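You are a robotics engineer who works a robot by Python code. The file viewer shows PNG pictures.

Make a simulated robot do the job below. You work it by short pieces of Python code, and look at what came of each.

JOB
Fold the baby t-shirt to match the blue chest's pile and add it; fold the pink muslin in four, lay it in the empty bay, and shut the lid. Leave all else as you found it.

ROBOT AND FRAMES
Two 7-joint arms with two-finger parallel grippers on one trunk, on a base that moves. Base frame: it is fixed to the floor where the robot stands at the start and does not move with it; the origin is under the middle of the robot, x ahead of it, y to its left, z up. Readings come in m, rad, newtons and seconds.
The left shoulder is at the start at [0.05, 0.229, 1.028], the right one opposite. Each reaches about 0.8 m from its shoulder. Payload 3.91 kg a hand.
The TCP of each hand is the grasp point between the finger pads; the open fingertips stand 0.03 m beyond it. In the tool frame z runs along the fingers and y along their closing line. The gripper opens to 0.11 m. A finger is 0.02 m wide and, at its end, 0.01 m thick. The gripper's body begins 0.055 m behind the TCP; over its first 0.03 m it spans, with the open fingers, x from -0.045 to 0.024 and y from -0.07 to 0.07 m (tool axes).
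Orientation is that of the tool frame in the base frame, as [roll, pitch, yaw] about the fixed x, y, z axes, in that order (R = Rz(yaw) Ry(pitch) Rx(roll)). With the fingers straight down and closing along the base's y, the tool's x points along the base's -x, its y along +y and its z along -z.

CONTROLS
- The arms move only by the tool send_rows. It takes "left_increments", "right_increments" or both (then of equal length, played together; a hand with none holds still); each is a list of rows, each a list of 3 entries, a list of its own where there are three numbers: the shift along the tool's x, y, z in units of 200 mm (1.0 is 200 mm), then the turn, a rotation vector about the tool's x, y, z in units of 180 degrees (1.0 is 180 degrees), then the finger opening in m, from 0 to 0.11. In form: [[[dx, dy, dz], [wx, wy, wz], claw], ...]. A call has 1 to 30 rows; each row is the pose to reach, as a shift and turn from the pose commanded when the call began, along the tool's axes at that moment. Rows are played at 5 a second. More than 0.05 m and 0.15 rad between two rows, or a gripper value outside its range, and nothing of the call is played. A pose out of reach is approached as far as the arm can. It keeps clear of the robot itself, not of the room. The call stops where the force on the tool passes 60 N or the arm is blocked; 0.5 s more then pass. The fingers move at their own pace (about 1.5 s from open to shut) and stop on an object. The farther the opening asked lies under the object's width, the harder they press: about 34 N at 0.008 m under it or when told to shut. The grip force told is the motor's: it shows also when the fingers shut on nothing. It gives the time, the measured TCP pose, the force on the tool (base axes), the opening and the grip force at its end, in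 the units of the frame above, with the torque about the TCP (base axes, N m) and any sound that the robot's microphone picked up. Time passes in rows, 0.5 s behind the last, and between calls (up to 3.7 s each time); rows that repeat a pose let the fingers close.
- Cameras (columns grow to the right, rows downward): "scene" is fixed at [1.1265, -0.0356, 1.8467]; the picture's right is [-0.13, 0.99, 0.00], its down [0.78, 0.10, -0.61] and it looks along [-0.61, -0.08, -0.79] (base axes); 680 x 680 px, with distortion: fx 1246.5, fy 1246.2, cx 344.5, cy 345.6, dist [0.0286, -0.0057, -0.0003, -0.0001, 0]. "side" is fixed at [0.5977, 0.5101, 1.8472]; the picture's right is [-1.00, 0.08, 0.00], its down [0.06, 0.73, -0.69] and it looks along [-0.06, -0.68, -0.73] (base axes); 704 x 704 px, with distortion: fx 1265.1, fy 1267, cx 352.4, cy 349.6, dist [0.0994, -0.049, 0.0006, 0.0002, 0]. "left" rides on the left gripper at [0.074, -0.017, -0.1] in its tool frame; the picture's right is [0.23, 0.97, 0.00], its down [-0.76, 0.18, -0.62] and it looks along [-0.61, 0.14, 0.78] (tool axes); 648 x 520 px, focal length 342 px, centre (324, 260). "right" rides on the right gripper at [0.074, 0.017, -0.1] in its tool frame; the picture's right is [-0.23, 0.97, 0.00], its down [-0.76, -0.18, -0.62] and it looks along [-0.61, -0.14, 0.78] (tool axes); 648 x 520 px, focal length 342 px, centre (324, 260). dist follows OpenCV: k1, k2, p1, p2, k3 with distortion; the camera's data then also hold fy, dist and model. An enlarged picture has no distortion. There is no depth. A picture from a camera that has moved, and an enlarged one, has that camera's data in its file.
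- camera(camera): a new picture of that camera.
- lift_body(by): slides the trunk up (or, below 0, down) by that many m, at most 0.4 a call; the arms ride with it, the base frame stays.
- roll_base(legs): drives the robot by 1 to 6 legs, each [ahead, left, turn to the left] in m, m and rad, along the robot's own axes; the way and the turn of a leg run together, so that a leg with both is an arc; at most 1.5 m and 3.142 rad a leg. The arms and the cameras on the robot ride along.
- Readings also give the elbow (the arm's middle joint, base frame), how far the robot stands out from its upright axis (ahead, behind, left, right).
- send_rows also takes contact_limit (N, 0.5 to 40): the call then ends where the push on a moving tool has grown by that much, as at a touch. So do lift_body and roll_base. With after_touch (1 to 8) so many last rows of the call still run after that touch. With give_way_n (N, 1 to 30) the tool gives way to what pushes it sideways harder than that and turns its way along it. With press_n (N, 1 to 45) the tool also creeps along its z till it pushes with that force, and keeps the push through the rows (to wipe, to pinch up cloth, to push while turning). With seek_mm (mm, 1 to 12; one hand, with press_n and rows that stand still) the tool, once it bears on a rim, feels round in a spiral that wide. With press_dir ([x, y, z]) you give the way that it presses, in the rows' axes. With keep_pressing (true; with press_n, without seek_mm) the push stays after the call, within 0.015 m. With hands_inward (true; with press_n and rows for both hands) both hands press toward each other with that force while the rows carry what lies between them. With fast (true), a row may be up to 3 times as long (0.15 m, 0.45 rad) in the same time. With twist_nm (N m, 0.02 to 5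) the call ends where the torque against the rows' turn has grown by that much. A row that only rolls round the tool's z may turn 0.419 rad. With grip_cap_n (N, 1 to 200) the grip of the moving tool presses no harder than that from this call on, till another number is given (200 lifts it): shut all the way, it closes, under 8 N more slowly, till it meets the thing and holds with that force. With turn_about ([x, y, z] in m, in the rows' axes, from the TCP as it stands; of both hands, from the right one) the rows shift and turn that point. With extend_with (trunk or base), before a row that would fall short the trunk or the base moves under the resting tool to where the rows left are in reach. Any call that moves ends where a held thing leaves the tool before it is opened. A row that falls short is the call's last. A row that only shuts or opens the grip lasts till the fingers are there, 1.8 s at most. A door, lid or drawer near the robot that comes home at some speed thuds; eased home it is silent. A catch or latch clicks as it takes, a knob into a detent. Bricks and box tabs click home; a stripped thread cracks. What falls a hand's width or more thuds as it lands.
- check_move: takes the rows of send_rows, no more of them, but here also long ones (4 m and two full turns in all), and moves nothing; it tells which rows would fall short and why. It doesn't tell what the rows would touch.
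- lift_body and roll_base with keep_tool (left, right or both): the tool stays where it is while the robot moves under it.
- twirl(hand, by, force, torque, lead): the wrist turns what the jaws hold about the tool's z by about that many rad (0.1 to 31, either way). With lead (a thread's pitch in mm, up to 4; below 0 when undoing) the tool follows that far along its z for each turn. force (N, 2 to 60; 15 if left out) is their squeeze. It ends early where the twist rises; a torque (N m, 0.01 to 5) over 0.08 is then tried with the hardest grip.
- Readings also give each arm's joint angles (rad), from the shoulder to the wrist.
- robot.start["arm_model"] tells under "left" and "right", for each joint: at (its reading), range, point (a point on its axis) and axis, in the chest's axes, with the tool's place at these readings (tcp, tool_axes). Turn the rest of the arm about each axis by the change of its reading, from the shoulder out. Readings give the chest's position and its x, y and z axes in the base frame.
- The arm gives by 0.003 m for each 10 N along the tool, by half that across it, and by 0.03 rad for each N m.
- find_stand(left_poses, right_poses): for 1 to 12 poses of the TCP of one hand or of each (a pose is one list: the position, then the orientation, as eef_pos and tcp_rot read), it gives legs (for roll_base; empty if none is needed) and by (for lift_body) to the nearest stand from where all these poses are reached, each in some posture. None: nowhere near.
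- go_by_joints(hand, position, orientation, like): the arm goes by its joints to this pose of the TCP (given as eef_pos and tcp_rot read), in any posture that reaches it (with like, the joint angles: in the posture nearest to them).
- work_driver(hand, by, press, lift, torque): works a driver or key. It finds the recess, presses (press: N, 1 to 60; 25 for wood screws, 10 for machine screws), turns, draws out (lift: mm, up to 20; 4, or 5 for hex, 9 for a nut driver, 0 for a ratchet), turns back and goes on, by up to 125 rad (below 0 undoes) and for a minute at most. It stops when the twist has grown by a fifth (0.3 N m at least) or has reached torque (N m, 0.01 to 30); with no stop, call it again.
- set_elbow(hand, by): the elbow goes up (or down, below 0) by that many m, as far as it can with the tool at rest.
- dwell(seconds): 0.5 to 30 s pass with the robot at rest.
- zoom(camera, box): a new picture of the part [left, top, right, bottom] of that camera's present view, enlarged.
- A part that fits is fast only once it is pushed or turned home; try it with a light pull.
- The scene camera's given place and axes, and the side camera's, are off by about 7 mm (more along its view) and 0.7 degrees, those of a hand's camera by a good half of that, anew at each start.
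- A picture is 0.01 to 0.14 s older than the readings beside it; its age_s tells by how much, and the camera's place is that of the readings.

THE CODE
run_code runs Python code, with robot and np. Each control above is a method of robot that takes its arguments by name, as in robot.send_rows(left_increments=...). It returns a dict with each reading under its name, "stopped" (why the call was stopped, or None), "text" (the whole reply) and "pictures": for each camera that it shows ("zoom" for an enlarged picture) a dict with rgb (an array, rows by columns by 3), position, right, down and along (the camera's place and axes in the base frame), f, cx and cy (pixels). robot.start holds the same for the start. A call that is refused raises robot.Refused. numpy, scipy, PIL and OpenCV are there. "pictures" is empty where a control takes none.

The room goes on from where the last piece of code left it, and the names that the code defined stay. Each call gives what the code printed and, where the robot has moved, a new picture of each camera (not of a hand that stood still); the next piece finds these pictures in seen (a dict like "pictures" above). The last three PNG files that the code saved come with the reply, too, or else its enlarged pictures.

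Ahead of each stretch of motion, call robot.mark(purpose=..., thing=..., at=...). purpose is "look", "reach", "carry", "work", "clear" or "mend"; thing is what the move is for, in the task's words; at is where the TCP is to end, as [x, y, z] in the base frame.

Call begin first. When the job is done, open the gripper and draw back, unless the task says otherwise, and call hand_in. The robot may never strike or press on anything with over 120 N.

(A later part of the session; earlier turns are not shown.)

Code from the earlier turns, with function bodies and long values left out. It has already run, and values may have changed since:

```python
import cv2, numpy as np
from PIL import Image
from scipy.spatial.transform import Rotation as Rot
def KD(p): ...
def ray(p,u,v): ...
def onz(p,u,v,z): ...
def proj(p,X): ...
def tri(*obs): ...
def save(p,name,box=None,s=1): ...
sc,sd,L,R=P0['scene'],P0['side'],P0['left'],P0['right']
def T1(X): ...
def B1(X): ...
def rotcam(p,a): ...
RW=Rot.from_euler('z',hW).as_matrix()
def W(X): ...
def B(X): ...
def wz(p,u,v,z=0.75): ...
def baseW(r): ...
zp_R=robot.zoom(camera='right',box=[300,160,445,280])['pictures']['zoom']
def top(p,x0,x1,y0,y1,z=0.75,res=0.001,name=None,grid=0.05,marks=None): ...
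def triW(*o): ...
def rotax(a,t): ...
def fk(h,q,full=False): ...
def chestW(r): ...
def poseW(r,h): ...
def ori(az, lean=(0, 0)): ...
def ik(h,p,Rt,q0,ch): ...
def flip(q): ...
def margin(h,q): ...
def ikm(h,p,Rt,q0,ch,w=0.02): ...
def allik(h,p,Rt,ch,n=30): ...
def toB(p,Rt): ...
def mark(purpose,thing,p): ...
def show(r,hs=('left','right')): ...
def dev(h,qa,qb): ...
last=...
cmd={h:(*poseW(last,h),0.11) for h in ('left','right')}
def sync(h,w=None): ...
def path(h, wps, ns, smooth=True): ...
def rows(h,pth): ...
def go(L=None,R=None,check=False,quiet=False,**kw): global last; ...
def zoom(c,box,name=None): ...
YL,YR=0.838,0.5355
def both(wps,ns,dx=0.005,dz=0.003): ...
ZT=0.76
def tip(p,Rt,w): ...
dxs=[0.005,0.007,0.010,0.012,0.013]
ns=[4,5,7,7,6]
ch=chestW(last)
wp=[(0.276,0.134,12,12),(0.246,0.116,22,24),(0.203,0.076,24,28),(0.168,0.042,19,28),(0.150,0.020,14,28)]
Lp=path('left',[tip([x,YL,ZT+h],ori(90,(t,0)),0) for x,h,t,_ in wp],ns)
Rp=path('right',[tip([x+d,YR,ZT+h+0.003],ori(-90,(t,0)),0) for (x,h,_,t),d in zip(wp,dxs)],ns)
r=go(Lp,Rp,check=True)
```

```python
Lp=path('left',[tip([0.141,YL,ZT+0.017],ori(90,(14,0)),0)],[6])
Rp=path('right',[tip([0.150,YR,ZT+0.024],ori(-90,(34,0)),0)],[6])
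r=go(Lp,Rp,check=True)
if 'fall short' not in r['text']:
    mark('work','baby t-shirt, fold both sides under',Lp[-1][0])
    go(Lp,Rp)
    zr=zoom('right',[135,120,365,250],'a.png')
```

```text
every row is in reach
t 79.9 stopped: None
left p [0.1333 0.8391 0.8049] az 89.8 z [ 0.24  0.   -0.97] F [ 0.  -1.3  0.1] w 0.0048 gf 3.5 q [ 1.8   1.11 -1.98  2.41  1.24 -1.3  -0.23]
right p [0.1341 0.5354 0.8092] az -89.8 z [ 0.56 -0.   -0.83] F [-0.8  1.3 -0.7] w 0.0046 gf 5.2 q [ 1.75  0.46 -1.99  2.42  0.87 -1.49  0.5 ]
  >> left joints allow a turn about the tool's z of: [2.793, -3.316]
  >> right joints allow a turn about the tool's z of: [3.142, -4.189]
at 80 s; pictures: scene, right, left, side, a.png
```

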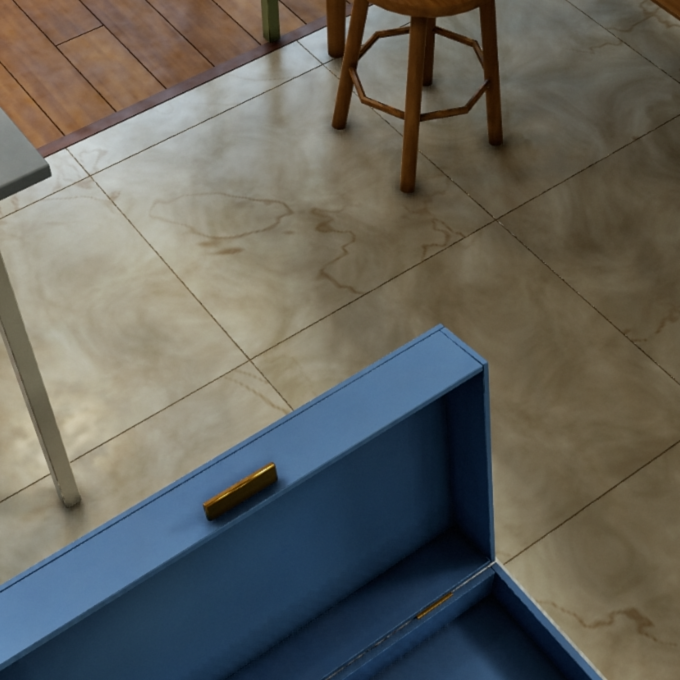

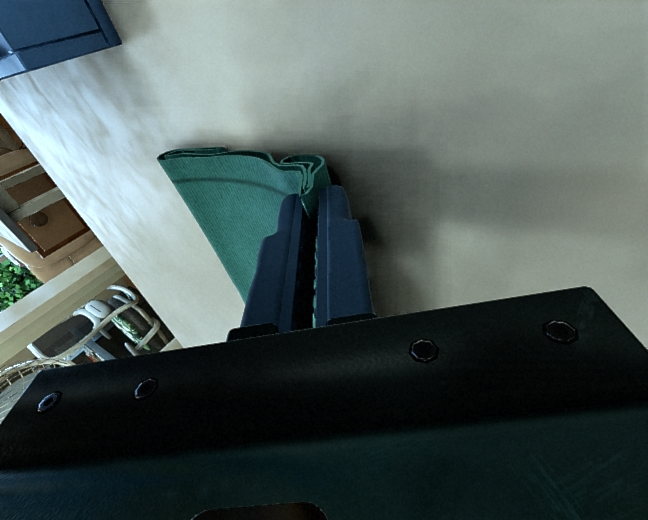

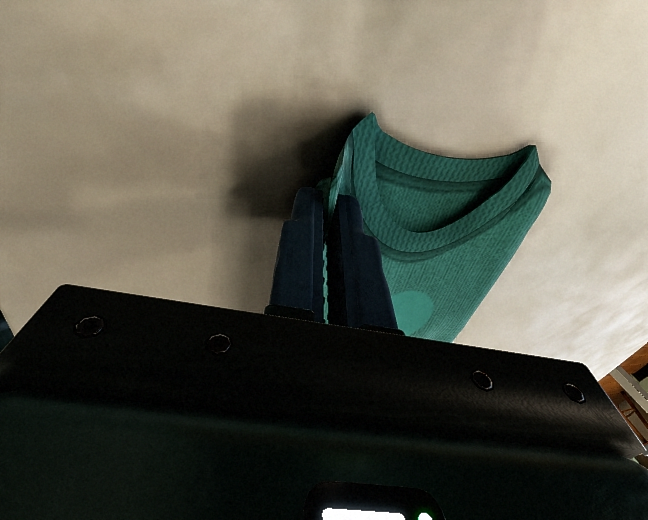

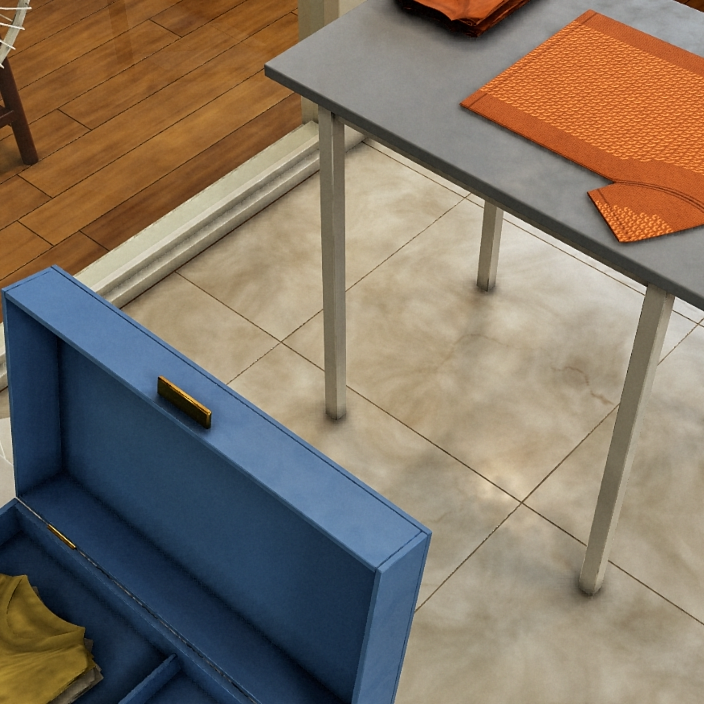

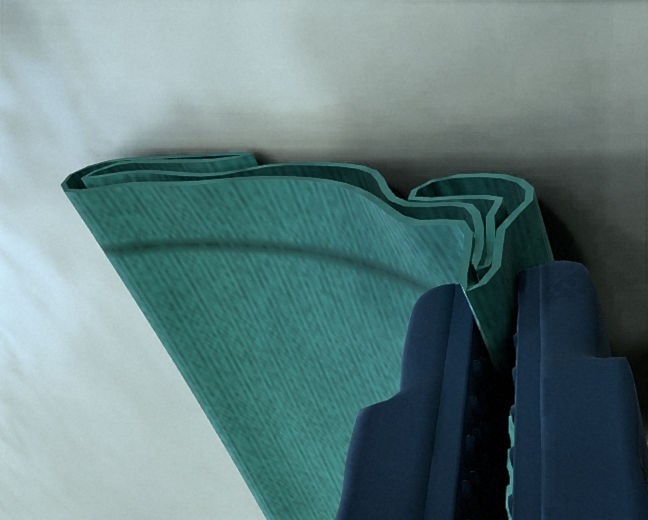

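```python
def pair(c,s,az,lin,w,lean=(0,0)):
    # fingertip midpoint c, half spacing s, left tool-x azimuth az, inward lean lin (deg), common lean
    u=np.array([np.cos(np.radians(az)),np.sin(np.radians(az)),0]);C=Rot.from_rotvec(np.radians([lean[1],-lean[0],0])).as_matrix()
    RL=C@ori(az,(-lin*u[0],-lin*u[1]));RR=C@ori(az-180,(lin*u[0],lin*u[1]))
    return tip(np.array(c)+s*u,RL,w),tip(np.array(c)-s*u,RR,w)
Lw=[(None,None,0.026),(None,None,0.026),tip([0.139,0.841,ZT+0.05],ori(90,(10,0)),0.03)]
Rw=[(None,None,0.026),(None,None,0.026),tip([0.137,0.533,ZT+0.055],ori(-90,(26,0)),0.03)]
for a in (([0.165,0.688,ZT+0.10],0.135,105,2,0.04,(6,0)),([0.198,0.69,ZT+0.125],0.10,140,6,0.05,(0,0)),([0.207,0.692,ZT+0.115],0.07,180,9,0.05,(0,0))):
    l,r_=pair(*a);Lw.append(l);Rw.append(r_)
ns=[3,2,4,5,6,7]
Lp=path('left',Lw,ns);Rp=path('right',Rw,ns)
r=go(Lp,Rp,check=True)
if 'fall short' not in r['text']:
    mark('reach','baby t-shirt, middle of the strip',Lp[-1][0])
    go(Lp,Rp)
    R9=robot.camera(camera='right')['pictures']['right'];L9=robot.camera(camera='left')['pictures']['left']
    a=top(L9,0.08,0.34,0.49,0.91,z=0.772,res=0.0005,grid=0.02);b=top(R9,0.08,0.34,0.49,0.91,z=0.772,res=0.0005,grid=0.02)
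    Image.fromarray(np.vstack([np.array(a),np.array(b)])).save('a.png')
```

```text
every row is in reach
t 91.8 stopped: None
left p [0.1319 0.6932 0.903 ] az -179.7 z [ 0.15  0.   -0.99] F [-0.2 -0.2  0.2] w 0.0498 gf 0.1 q [ 2.07  0.53 -1.84  2.19  1.76 -1.34  1.6 ]
right p [0.282  0.6925 0.9046] az 0.1 z [-0.16 -0.   -0.99] F [ 0.2  0.4 -0.2] w 0.0484 gf 0.0 q [ 1.7  -0.15 -1.57  0.85  1.82 -1.73 -2.13]
  >> left joints allow a turn about the tool's z of: [4.538, -1.396]
  >> right joints allow a turn about the tool's z of: [5.236, -0.873]
at 92 s; pictures: scene, right, left, side, a.png
```

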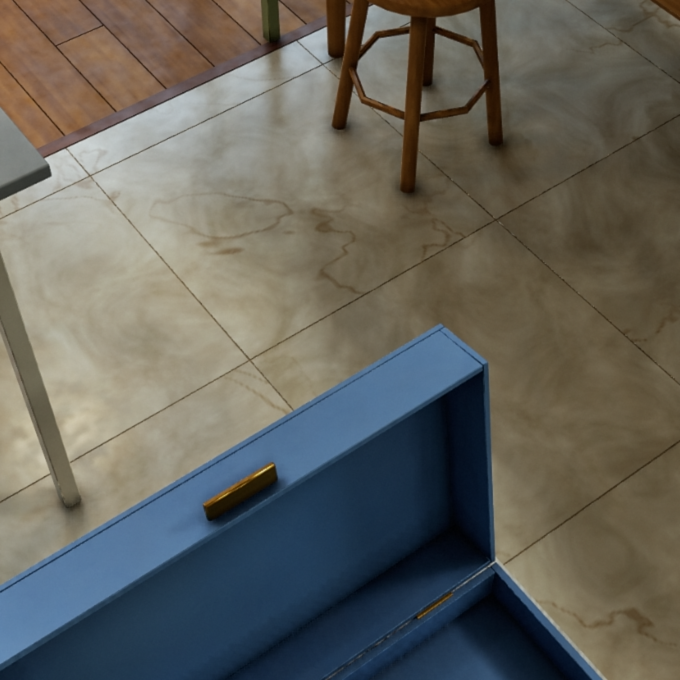

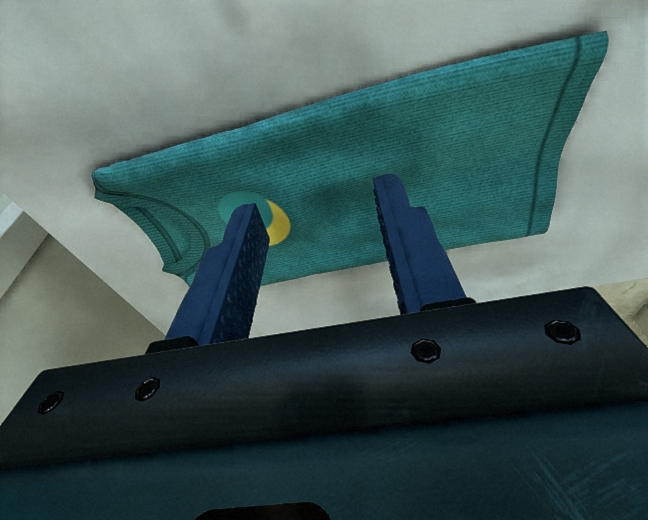

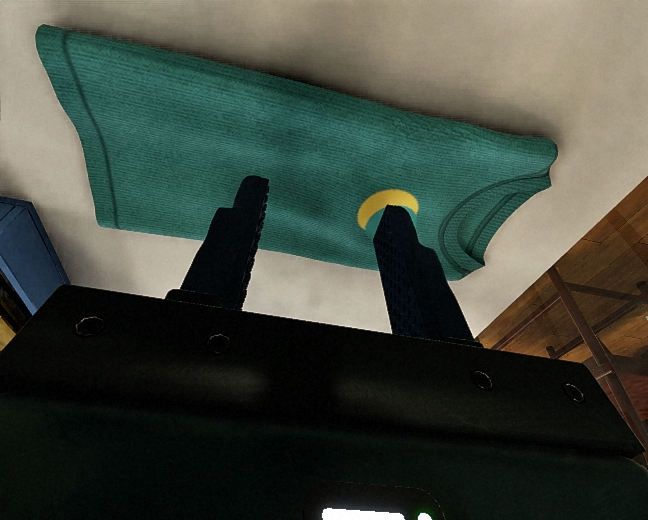

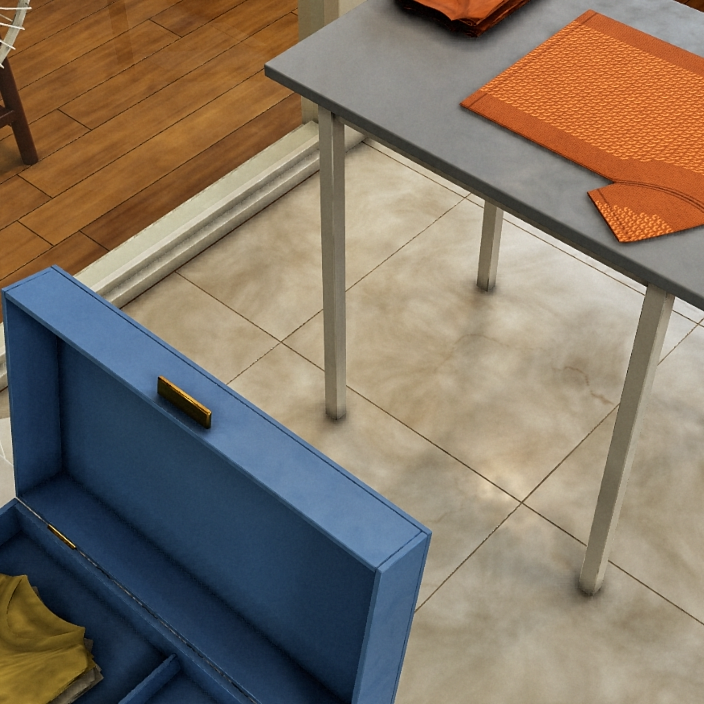

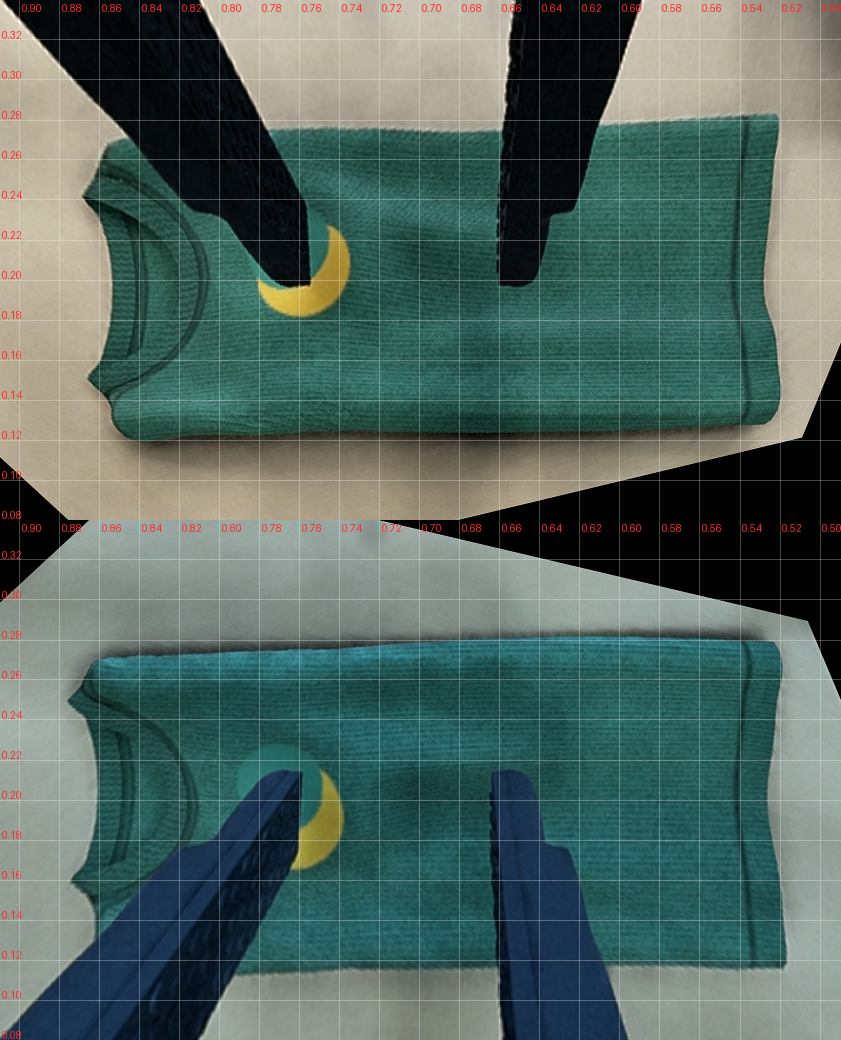

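```python
l,r_=pair([0.201,0.691,ZT+0.016],0.056,181,7,0.052)
r_=(r_[0]+np.array([0.001,0,0.003]),r_[1],r_[2])
l0,r0=pair([0.202,0.691,ZT+0.05],0.057,181,7,0.052)
Lp=path('left',[l0,l],[4,5]);Rp=path('right',[r0,r_],[4,5])
r=go(Lp,Rp,check=True)
if 'fall short' not in r['text']:
    mark('reach','baby t-shirt, middle of the strip',Lp[-1][0])
    go(Lp,Rp)
    if not last['stopped']:
        mark('work','baby t-shirt, pinch the half-fold line',Lp[-1][0])
        Lp=path('left',[(None,None,None),(None,None,0.0),(None,None,None)],[8,10,2],smooth=False)
        Rp=path('right',[(None,None,None),(None,None,0.0),(None,None,None)],[8,10,2],smooth=False)
        go(Lp,Rp,press_n=9)
        zoom('right',[200,90,480,320],'a.png');zoom('left',[190,90,470,320],'b.png')
```

```text
every row is in reach
t 94.2 stopped: None
left p [0.141  0.6915 0.8043] az -179.3 z [ 0.12  0.01 -0.99] F [-0.1 -0.1  0.4] w 0.0518 gf 0.2 q [ 1.87  0.47 -2.    2.15  1.52 -1.2   1.66]
right p [0.2628 0.692  0.8089] az 1.3 z [-0.12 -0.   -0.99] F [0.1 0.1 0.4] w 0.0515 gf 0.1 q [ 1.57 -0.08 -1.68  1.05  1.73 -1.53 -2.04]
  >> left joints allow a turn about the tool's z of: [4.538, -1.222]
  >> right joints allow a turn about the tool's z of: [5.411, -0.873]
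t 105.0 stopped: None
left p [0.1423 0.6912 0.795 ] az -179.2 z [ 0.12  0.01 -0.99] F [-0.8 -0.2  9.5] w 0.0062 gf 33.9 q [ 1.85  0.47 -2.01  2.14  1.49 -1.19  1.67]
right p [0.2605 0.6928 0.7983] az 1.2 z [-0.12 -0.01 -0.99] F [-0.8 -0.2  8.3] w 0.0071 gf 12.4 q [ 1.55 -0.08 -1.68  1.06  1.71 -1.52 -2.03]
  >> left joints allow a turn about the tool's z of: [4.538, -1.396]
  >> right joints allow a turn about the tool's z of: [5.061, -0.873]
at 105 s; pictures: scene, right, left, side, a.png, b.png
```

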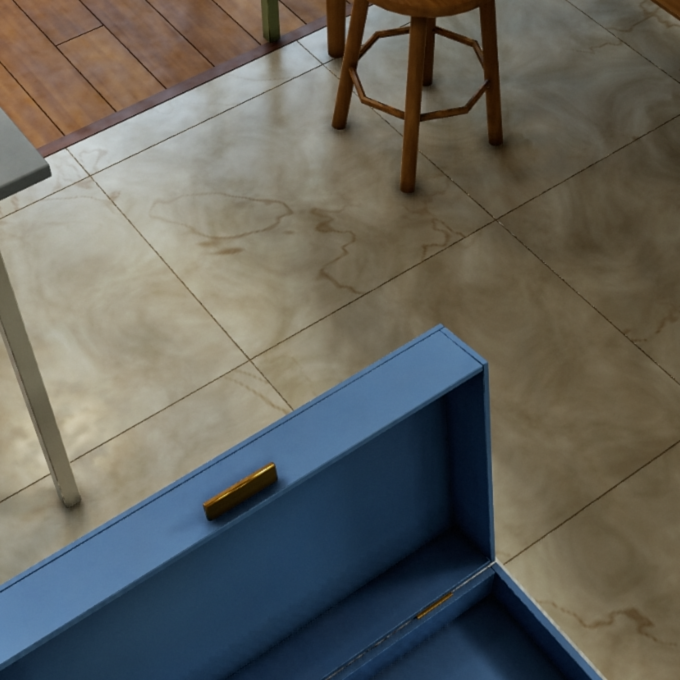

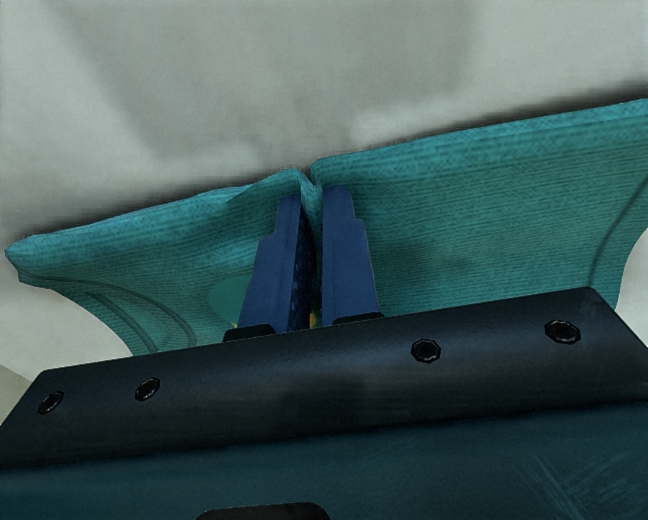

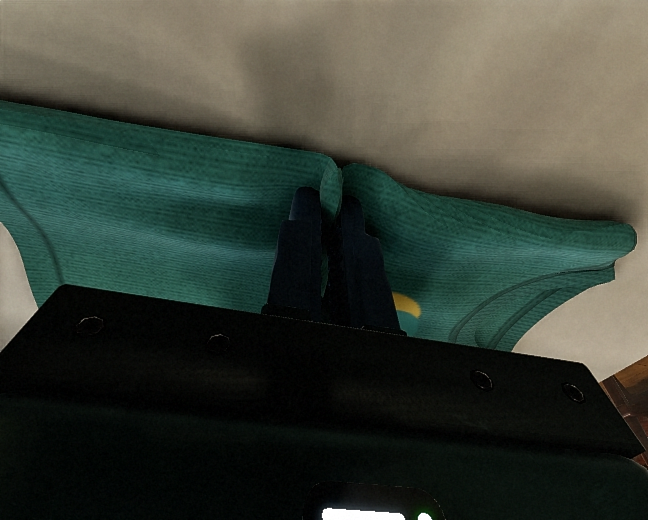

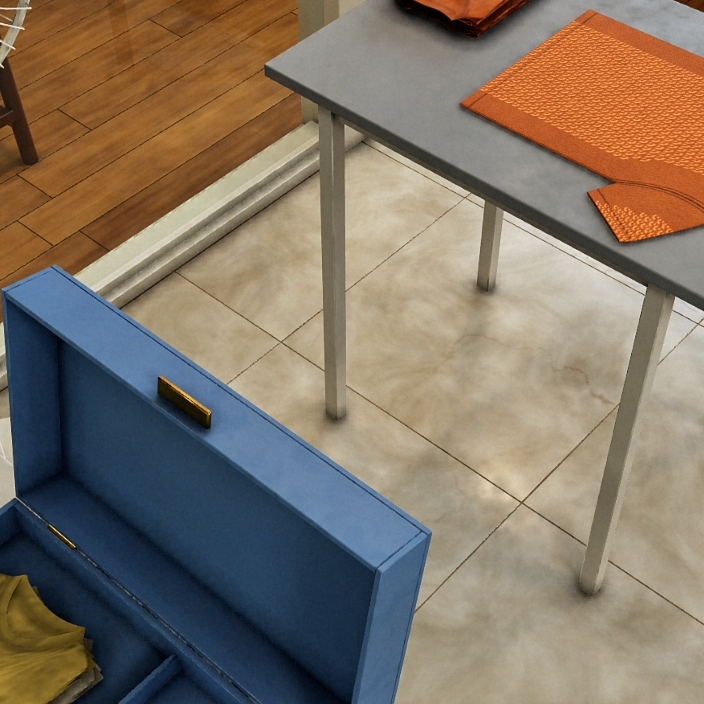

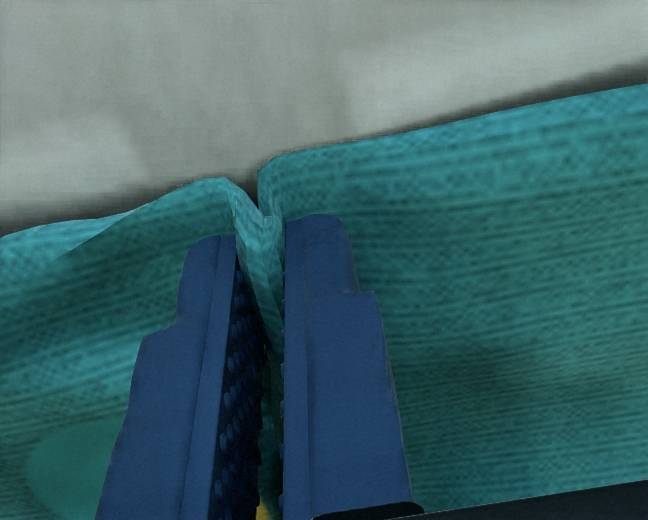

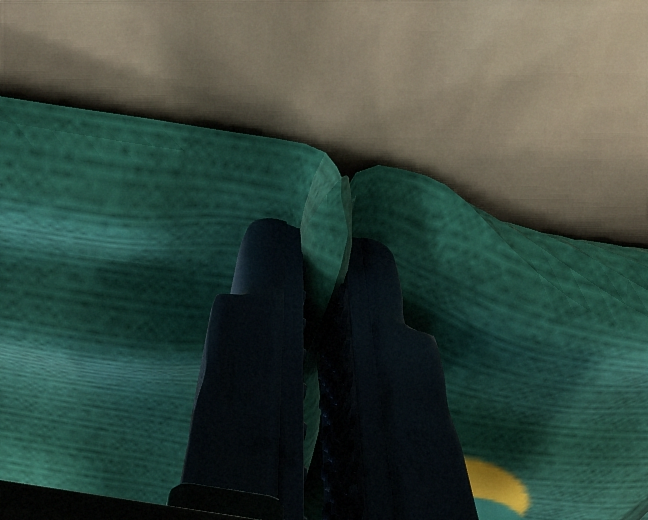

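```python
def pr(c,s,az,lin,w,lean=(0,0),off=(0.002,0,0.003)):
    l,r_=pair(c,s,az,lin,w,lean);return l,(r_[0]+np.array(off),r_[1],r_[2])
A=[([0.2005,0.6918,ZT+0.02],0.055,181,7,0),([0.2005,0.6918,ZT+0.10],0.055,181,7,0),([0.2005,0.6918,ZT+0.18],0.055,179,7,0)]
ns=[3,8,8]
W_=[pr(*a) for a in A]
Lp=path('left',[a for a,b in W_],ns);Rp=path('right',[b for a,b in W_],ns)
mark('work','baby t-shirt, fold in half by lifting its middle',Lp[-1][0])
go(Lp,Rp)
if not last['stopped']:
    zoom('right',[200,40,440,240],'a.png');zoom('left',[210,40,450,240],'b.png')
    ts=np.linspace(0,1,19)[1:];e=ts*ts*(3-2*ts)*0.6+0.4*ts
    W_=[pr([0.2005+0.02*t,0.6918-0.075*t,ZT+0.18+0.075*np.sin(t*np.pi/2)],0.055-0.001*t,179-89*t,7,0,(8*t,0)) for t in e]
    Lp=[a for a,b in W_];Rp=[b for a,b in W_]
    r=go(Lp,Rp,check=True)
    if 'fall short' not in r['text']:
        mark('carry','folded baby t-shirt',Lp[-1][0]);go(Lp,Rp)
```

```text
t 109.3 stopped: None
left p [0.1423 0.6933 0.9664] az 179.3 z [ 0.12  0.   -0.99] F [ 0.5 -0.3 -0.1] w 0.006 gf 34.5 q [ 2.14  0.55 -1.73  2.06  1.94 -1.47  1.46]
right p [0.2618 0.6894 0.9679] az -1.2 z [-0.12  0.01 -0.99] F [-0.6  0.4 -0.7] w 0.007 gf 11.2 q [ 1.8  -0.1  -1.49  0.97  1.85 -1.8  -2.01]
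  >> left joints allow a turn about the tool's z of: [4.538, -2.094]
  >> right joints allow a turn about the tool's z of: [5.236, -0.873]
every row is in reach
t 113.6 stopped: None
left p [0.2168 0.6748 1.0411] az 89.2 z [ 0.14 -0.12 -0.98] F [-0.4 -0.1  0.4] w 0.0057 gf 33.7 q [ 2.01  0.48 -1.48  1.69  1.91 -1.65 -0.31]
right p [0.2188 0.5591 1.0476] az -88.7 z [ 0.14  0.12 -0.98] F [-0.1  0.1 -0.2] w 0.0067 gf 10.3 q [ 2.07  0.47 -1.54  1.66  1.95 -1.62 -0.35]
  >> left joints allow a turn about the tool's z of: [2.618, -3.84]
  >> right joints allow a turn about the tool's z of: [3.84, -2.618]
at 114 s; pictures: scene, right, left, side, a.png, b.png
```

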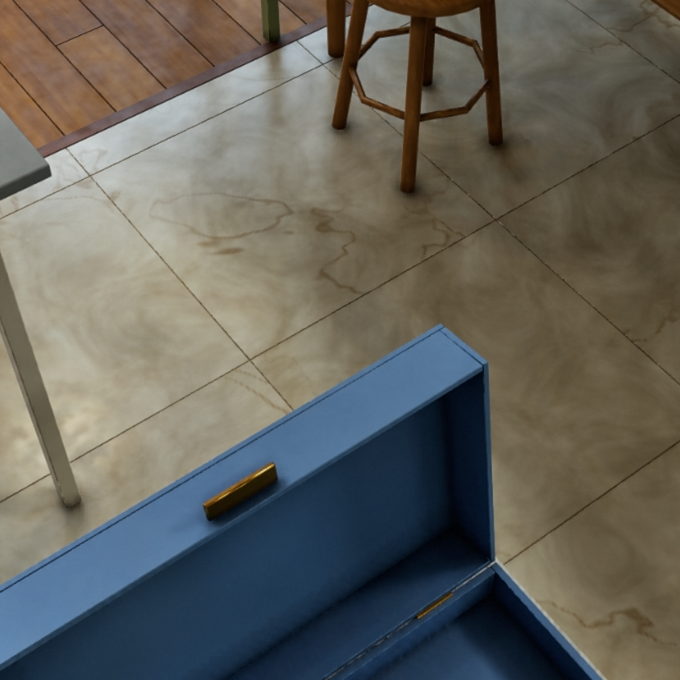

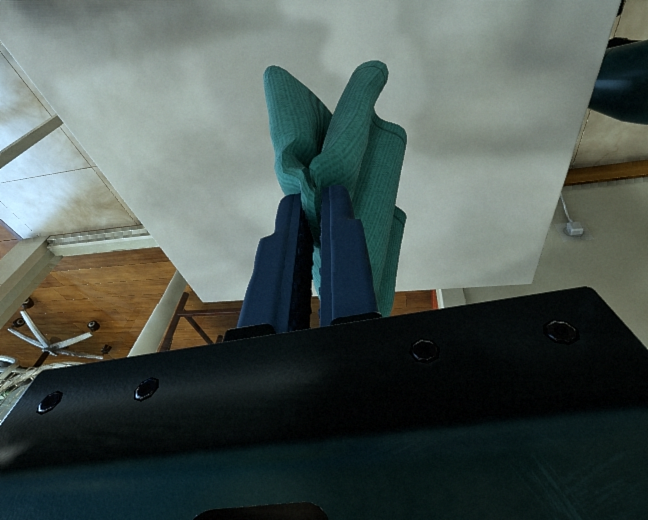

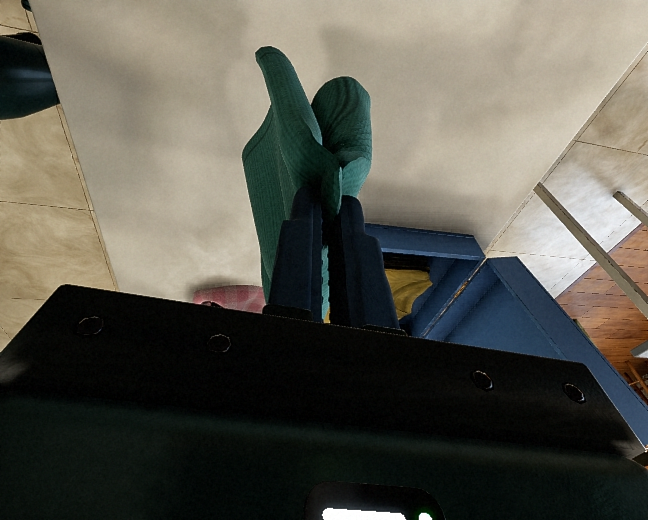

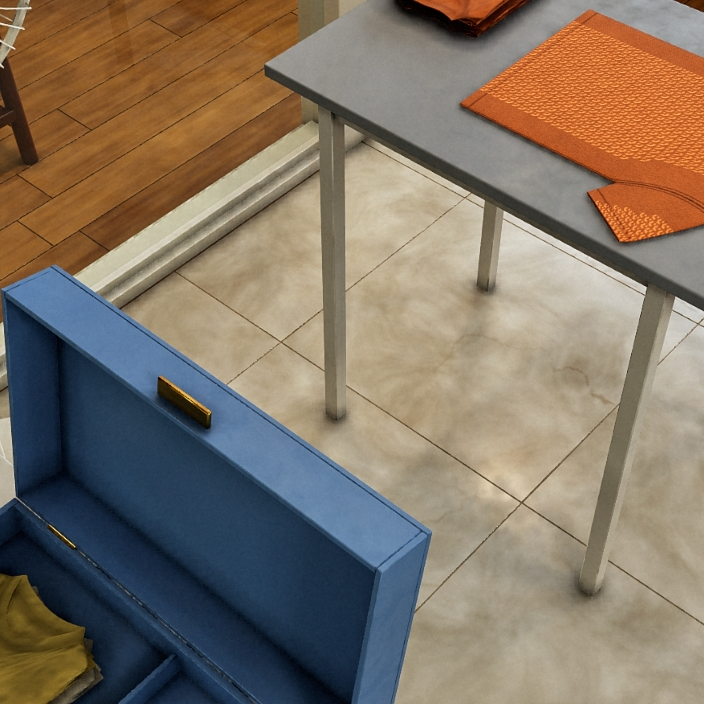

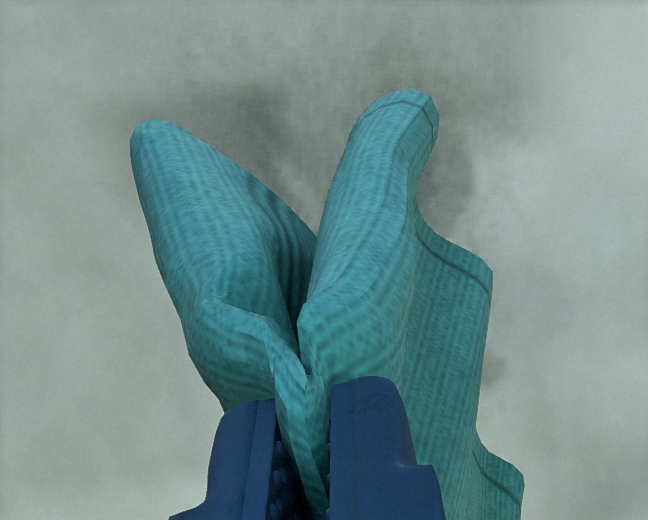

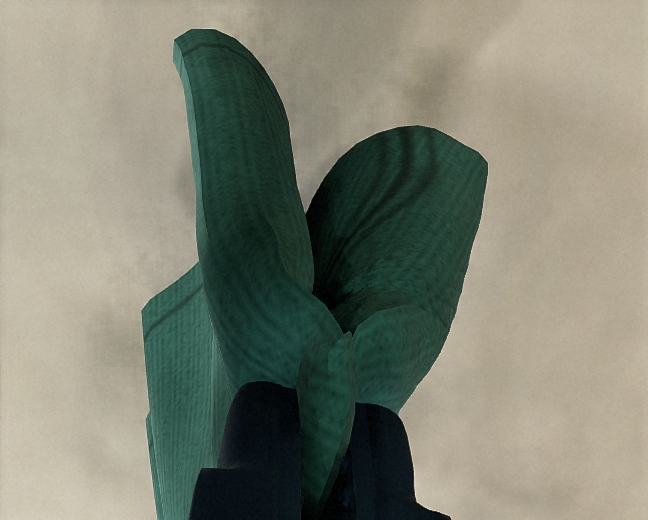

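```python
show(last);print(baseW(last), last['trunk travel left (down, up)'],chestW(last)[0])
R10=robot.camera(camera='right')['pictures']['right'];L10=robot.camera(camera='left')['pictures']['left']
def ony(p,u,v,Y):
    o,r=ray(p,u,v);o=W(o);r=RW.T@r;return o+r*(Y-o[1])/r[1]
print('R neck-half corner',ony(R10,272,67,0.54),'hem-half corner',ony(R10,375,62,0.54))
print('L hem-half corner',ony(L10,265,48,0.695),'neck-half corner',ony(L10,347,78,0.695))
print('hem mid',triW((R10,405,130),(L10,243,150)))
print(cmd)
```

```text
t 113.6 stopped: None
left p [0.2168 0.6748 1.0411] az 89.2 z [ 0.14 -0.12 -0.98] F [-0.4 -0.1  0.4] w 0.0057 gf 33.7 q [ 2.01  0.48 -1.48  1.69  1.91 -1.65 -0.31]
right p [0.2188 0.5591 1.0476] az -88.7 z [ 0.14  0.12 -0.98] F [-0.1  0.1 -0.2] w 0.0067 gf 10.3 q [ 2.07  0.47 -1.54  1.66  1.95 -1.62 -0.35]
  >> left joints allow a turn about the tool's z of: [2.618, -3.84]
  >> right joints allow a turn about the tool's z of: [3.84, -2.618]
[-0.2177  0.6151 -0.0044] [-0.248, 0.255] [-0.217   0.6167  1.0276]
R neck-half corner [0.2692 0.54   0.882 ] hem-half corner [0.1981 0.54   0.9161]
L hem-half corner [0.1905 0.695  0.8929] neck-half corner [0.2388 0.695  0.9148]
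hem mid (array([0.1817, 0.6097, 0.8647]), [0.0003, 0.0003])
{'left': (array([0.2164, 0.6745, 1.0445]), array([[ 0.017 ,  0.9903,  0.1381],
       [ 0.9925, -0.    , -0.1219],
       [-0.1207,  0.1392, -0.9829]]), 0), 'right': (array([0.2184, 0.5591, 1.0475]), array([[ 0.017 , -0.9903,  0.1381],
       [-0.9925, -0.    ,  0.1219],
       [-0.1207, -0.1392, -0.9829]]), 0)}
at 114 s; pictures: none, as the robot has not moved
```

```python
def go(L=None,R=None,check=False,quiet=False,**kw):
    global last
    a={}
    if L is not None: a['left_increments']=rows('left',L)
    if R is not None: a['right_increments']=rows('right',R)
    if check:
        r=robot.check_move(**a);print(r['text']);return r
    last=robot.send_rows(**a,**kw)
    for h,pth in (('left',L),('right',R)):
        if pth is None: continue
        pm,Rm=poseW(last,h)
        if last['stopped'] or 'press_n' in kw or 'give_way_n' in kw or np.linalg.norm(pm-pth[-1][0])>0.002: cmd[h]=(pm,Rm,pth[-1][2])
        else: cmd[h]=pth[-1]
    if not quiet: show(last,[h for h,p in (('left',L),('right',R)) if p is not None])
    return last
def show(r,hs=('left','right')):
    print('t',r['clock'],'stopped:',r['stopped'])
    for h in hs:
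        p,Rt=poseW(r,h)
        print(h,'p',p.round(4),'az',round(np.degrees(np.arctan2(Rt[1,0],Rt[0,0])),1),'z',Rt[:,2].round(2),'F',(RW.T@np.array(r[h+'_ft_force'])).round(1),'w',r[h+'_width'],'gf',r[h+'_finger_force'],'q',np.round(r[h+'_joint angles'],2))
    known=('clock','left_','right_','trunk travel','robot x','stands out','chest ','left joints allow','right joints allow')
    for l in r['text'].split('\n'):
        if not l.startswith(known): print('  >>',l)
def pics():
    return robot.camera(camera='left')['pictures']['left'],robot.camera(camera='right')['pictures']['right']
mark('carry','folded baby t-shirt',[0.272,0.40,1.043])
last=robot.roll_base(legs=[[0.055,-0.272,0.0]]);show(last);print(baseW(last));sync('left');sync('right')
```

```text
t 117.2 stopped: None
left p [0.2708 0.4052 1.041 ] az 89.2 z [ 0.14 -0.12 -0.98] F [-0.1  0.1  0.5] w 0.0057 gf 34.2 q [ 2.01  0.48 -1.48  1.69  1.91 -1.65 -0.31]
right p [0.2732 0.289  1.0475] az -89.0 z [ 0.14  0.13 -0.98] F [-0.2  0.3 -0.6] w 0.0067 gf 10.3 q [ 2.07  0.47 -1.54  1.66  1.95 -1.61 -0.34]
[-0.1633  0.3481 -0.0004]
at 117 s; pictures: scene, right, left, side
```

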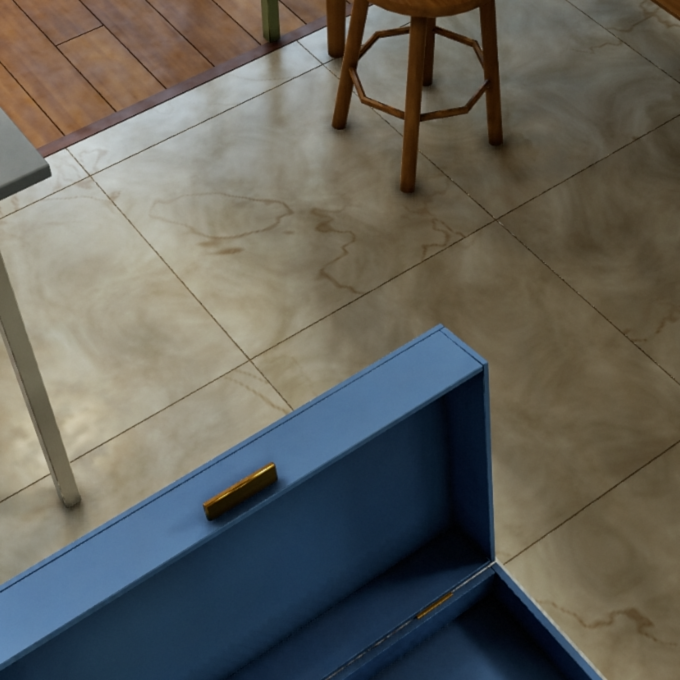

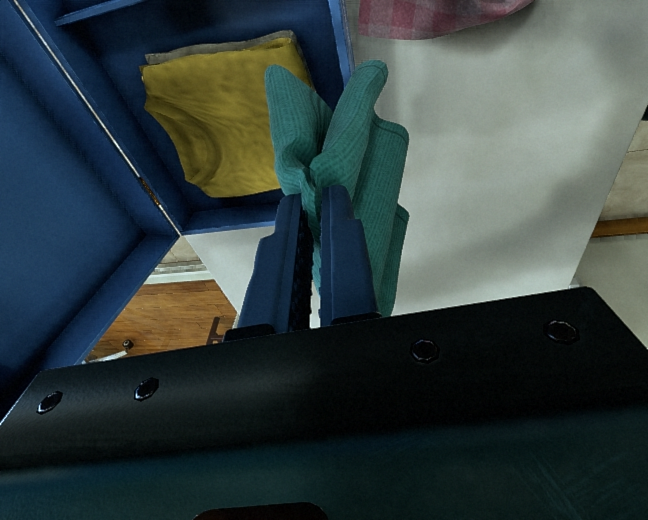

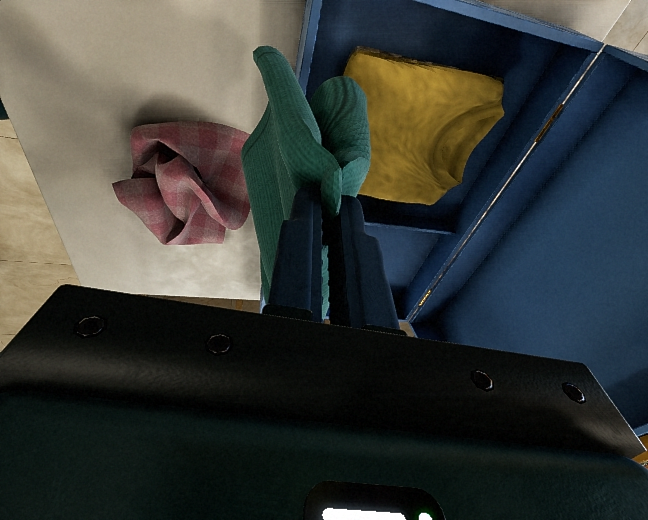

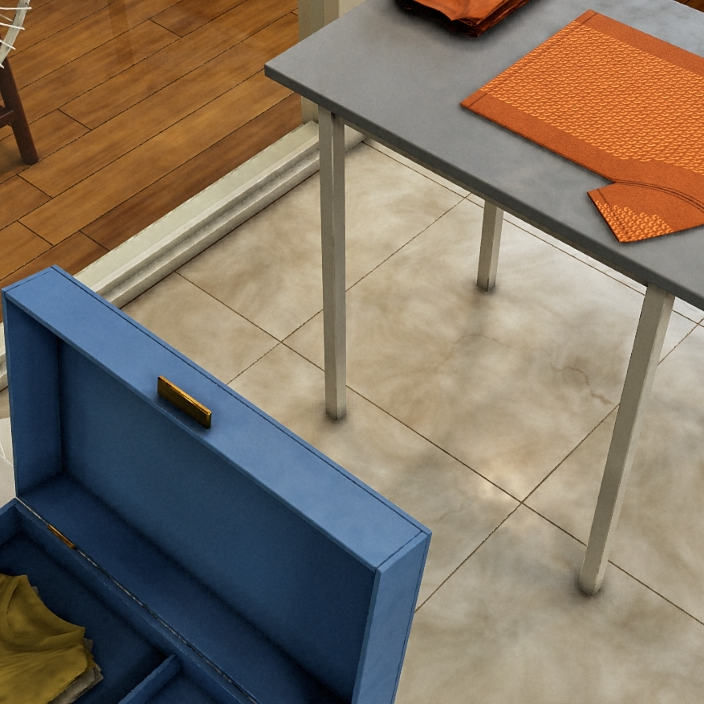

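```python
R11,L11=seen['right'],seen['left']
print('neck right',triW((R11,144,109),(L11,461,181),(zp_R,260,492)),'neck left',triW((R11,185,178),(L11,503,114),(zp_R,469,459)))
print('shoulder right',triW((R11,141,68),(L11,433,205)),'shoulder left',triW((R11,210,197),(L11,503,82)))
print('hinge left',triW((R11,181,234),(L11,604,43)),'divider back',triW((R11,57,22),(L11,453,233)))
for n,a,b in (('lid near corner',(sc,443,325),(sd,431,532)),('lid rim',(sc,488,363),(sd,378,570)),('clasp',(sc,275,463),(sd,211,412)),('clasp2',(sc,204,505),(sd,158,376))): print(n,triW(a,b))
print('hinge right',triW((sc,495,561),(L,292,196)))
a=top(L11,0.26,0.57,0.19,0.49,z=0.805,res=0.0006,grid=0.02);b=top(R11,0.26,0.57,0.19,0.49,z=0.805,res=0.0006,grid=0.02)
Image.fromarray(np.hstack([np.array(a),np.array(b)])).save('a.png')
zmL11=zoom('left',[100,105,270,260],'b.png')
```

```text
neck right (array([0.4957, 0.304 , 0.7976]), [0.003, 0.0035, 0.0005]) neck left (array([0.4955, 0.3891, 0.7998]), [0.0027, 0.0034, 0.0016])
shoulder right (array([0.4729, 0.2676, 0.8011]), [0.0018, 0.0018]) shoulder left (array([0.4739, 0.4171, 0.8031]), [0.0037, 0.0037])
hinge left (array([0.5434, 0.4663, 0.8084]), [0.0033, 0.0033]) divider back (array([0.533 , 0.2192, 0.7926]), [0.0024, 0.0024])
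lid near corner (array([0.6435, 0.0217, 1.0595]), [0.001, 0.001])
lid rim (array([0.5856, 0.0238, 1.0721]), [0.0013, 0.0013])
clasp (array([0.5998, 0.213 , 1.0848]), [0.0003, 0.0003])
clasp2 (array([0.5987, 0.2729, 1.0848]), [0.0013, 0.0013])
hinge right (array([0.5473, 0.0196, 0.8062]), [0.0021, 0.0021])
at 118 s; pictures: a.png, b.png
```

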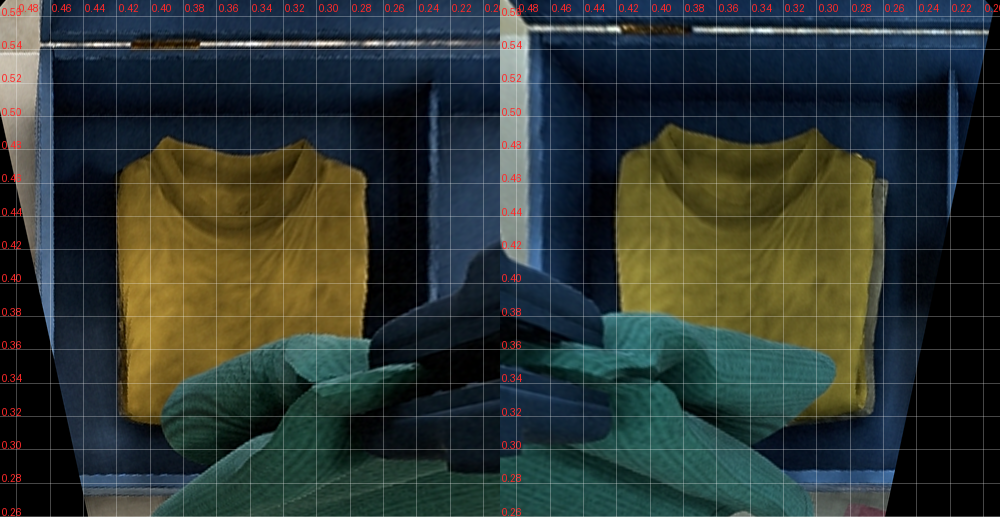

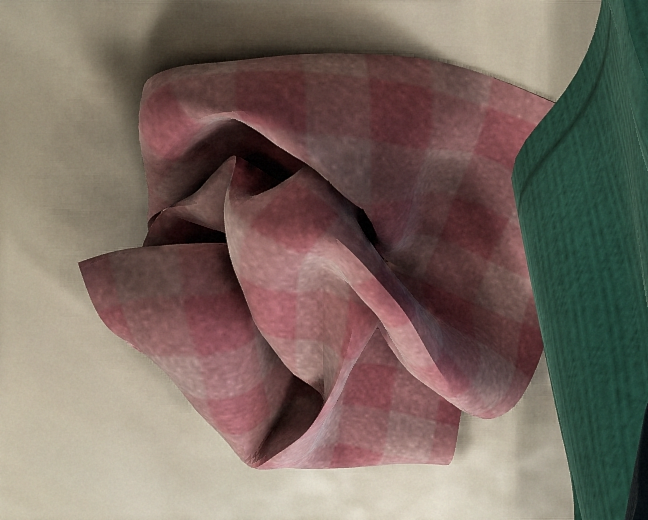

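```python
ZP=0.802;YP=0.344
def prp(x,h,t,w=0,s=0.054): return pr([x,YP,ZP+h],s,90,7,w,(t,0),off=(0.003,0,0.003))
W_=[prp(0.37,0.205,19),prp(0.46,0.19,28),prp(0.483,0.162,30)];ns=[7,7,6]
Lp=path('left',[a for a,b in W_],ns);Rp=path('right',[b for a,b in W_],ns)
r=go(Lp,Rp,check=True)
if 'fall short' not in r['text']:
    mark('carry','folded baby t-shirt onto the pile',Lp[-1][0]);go(Lp,Rp)
```

```text
every row is in reach
t 122.4 stopped: None
left p [0.4683 0.401  0.9896] az 86.6 z [ 0.49 -0.12 -0.86] F [-0.2  0.1  0.2] w 0.0057 gf 34.3 q [ 1.85  0.3  -1.61  1.21  1.46 -1.29 -0.66]
right p [0.4708 0.286  0.9922] az -86.6 z [ 0.49  0.12 -0.86] F [-0.7  0.1 -0.6] w 0.0064 gf 9.1 q [ 1.88  0.3  -1.67  1.19  1.52 -1.25 -0.68]
at 122 s; pictures: scene, right, left, side
```

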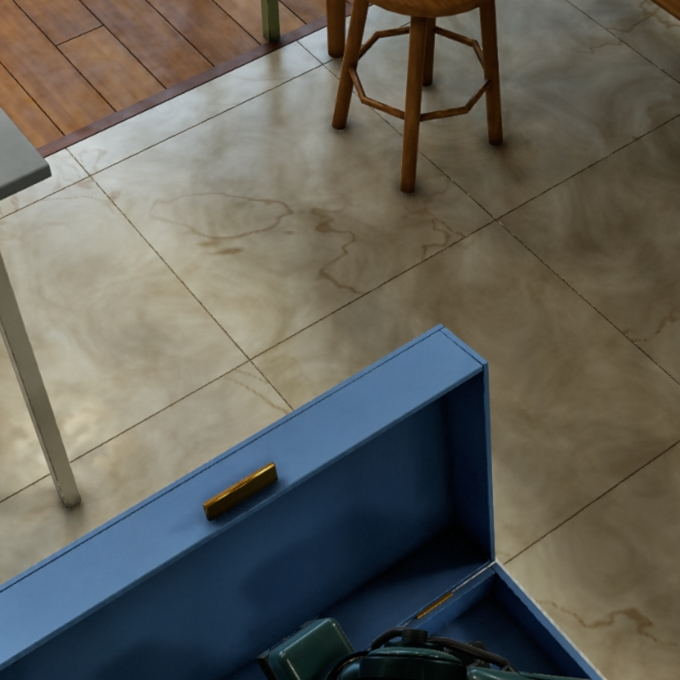

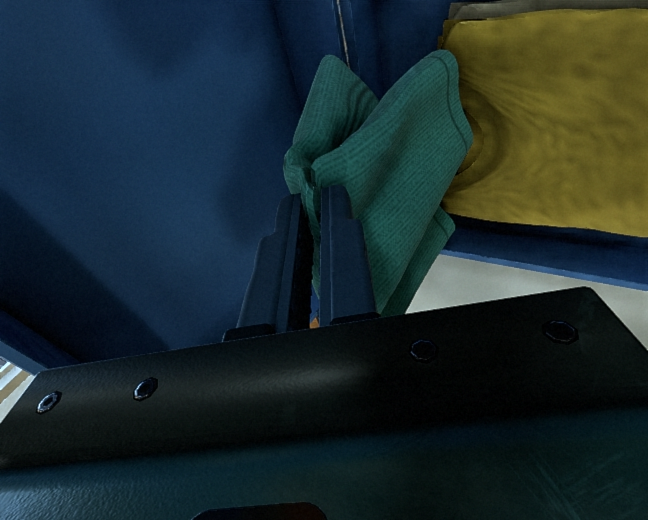

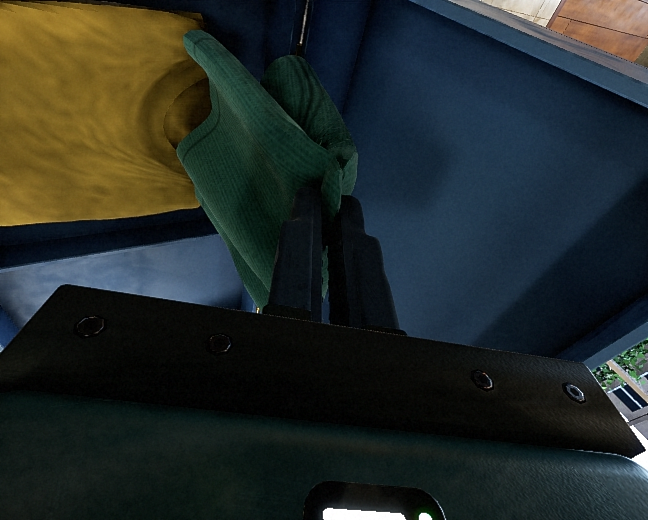

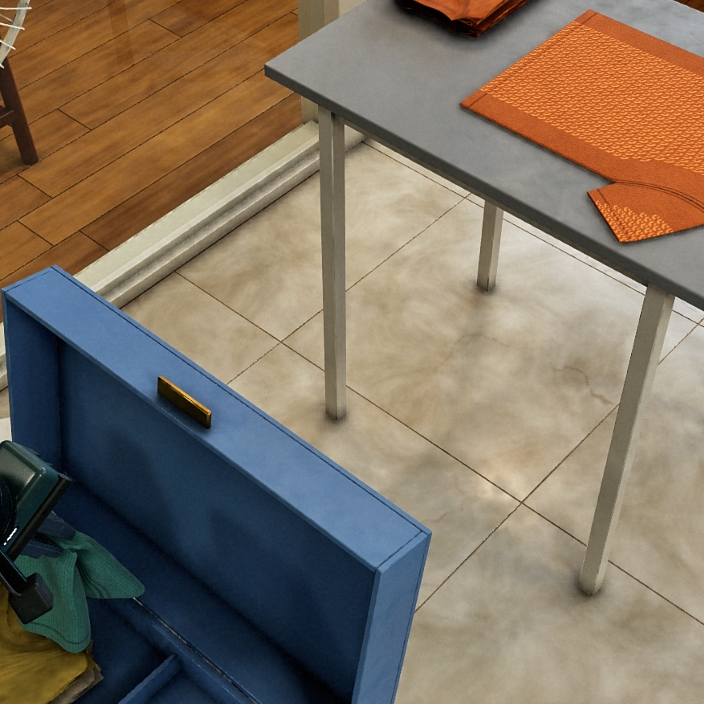

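```python
R12,L12,S12=seen['right'],seen['left'],seen['side']
print('hem mid',triW((R12,471,140),(L12,177,150)))
print('hem right corner',triW((R12,443,51),(S12,82,652)),'neck half right',triW((R12,329,56),(S12,143,592)))
print('hem left corner',triW((R12,453,226),(L12,190,32)))
print('pile shoulder R by side cam',triW((R12,445,22),(S12,85,640)))
a=zoom('side',[0,500,180,704],'a.png')
```

```text
hem mid (array([0.4514, 0.3405, 0.8156]), [0.0019, 0.0019])
hem right corner (array([0.4762, 0.285 , 0.7983]), [0.0024, 0.0024]) neck half right (array([0.5379, 0.2654, 0.8464]), [0.0015, 0.0015])
hem left corner (array([0.4611, 0.4202, 0.823 ]), [0.0005, 0.0005])
pile shoulder R by side cam (array([0.4602, 0.2487, 0.8749]), [0.0019, 0.0019])
at 123 s; pictures: a.png
```

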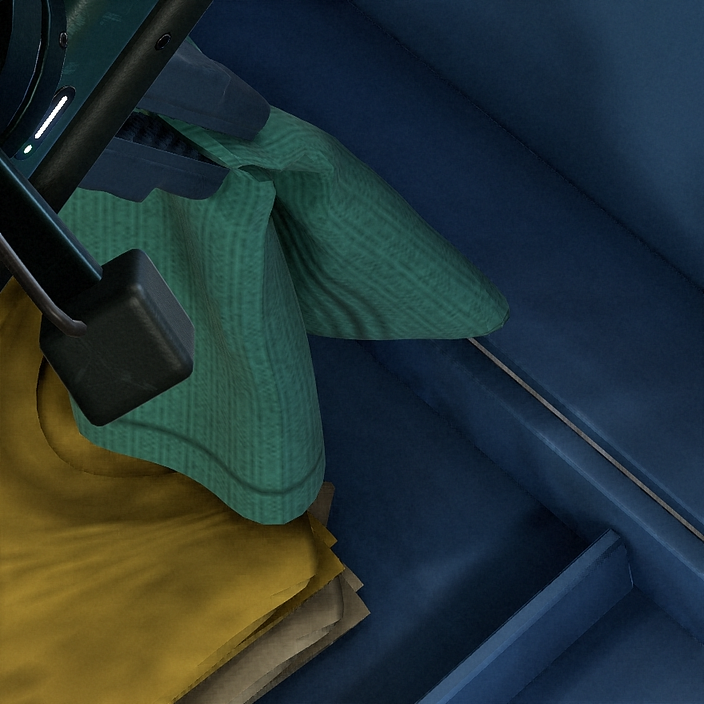

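```python
W_=[prp(0.498,0.159,31),prp(0.488,0.150,32),prp(0.436,0.140,35),prp(0.391,0.115,38),prp(0.358,0.078,40),prp(0.342,0.045,40),prp(0.337,0.028,40)];ns=[3,3,5,5,5,5,4]
Lp=path('left',[a for a,b in W_],ns);Rp=path('right',[b for a,b in W_],ns)
r=go(Lp,Rp,check=True)
if 'fall short' not in r['text']:
    mark('carry','folded baby t-shirt onto the pile',Lp[-1][0]);go(Lp,Rp)
    a=zoom('side',[0,500,180,704],'a.png')
```

```text
every row is in reach
t 129.7 stopped: None
left p [0.318  0.4015 0.853 ] az 85.6 z [ 0.63 -0.12 -0.76] F [-0.4  0.1  0.6] w 0.0057 gf 33.7 q [ 1.73  0.53 -1.83  2.07  0.88 -1.24  0.11]
right p [0.3207 0.2856 0.8557] az -85.2 z [ 0.64  0.12 -0.76] F [-1.   0.1 -0.8] w 0.0064 gf 9.4 q [ 1.79  0.53 -1.89  2.07  0.9  -1.19  0.12]
at 130 s; pictures: scene, right, left, side, a.png
```

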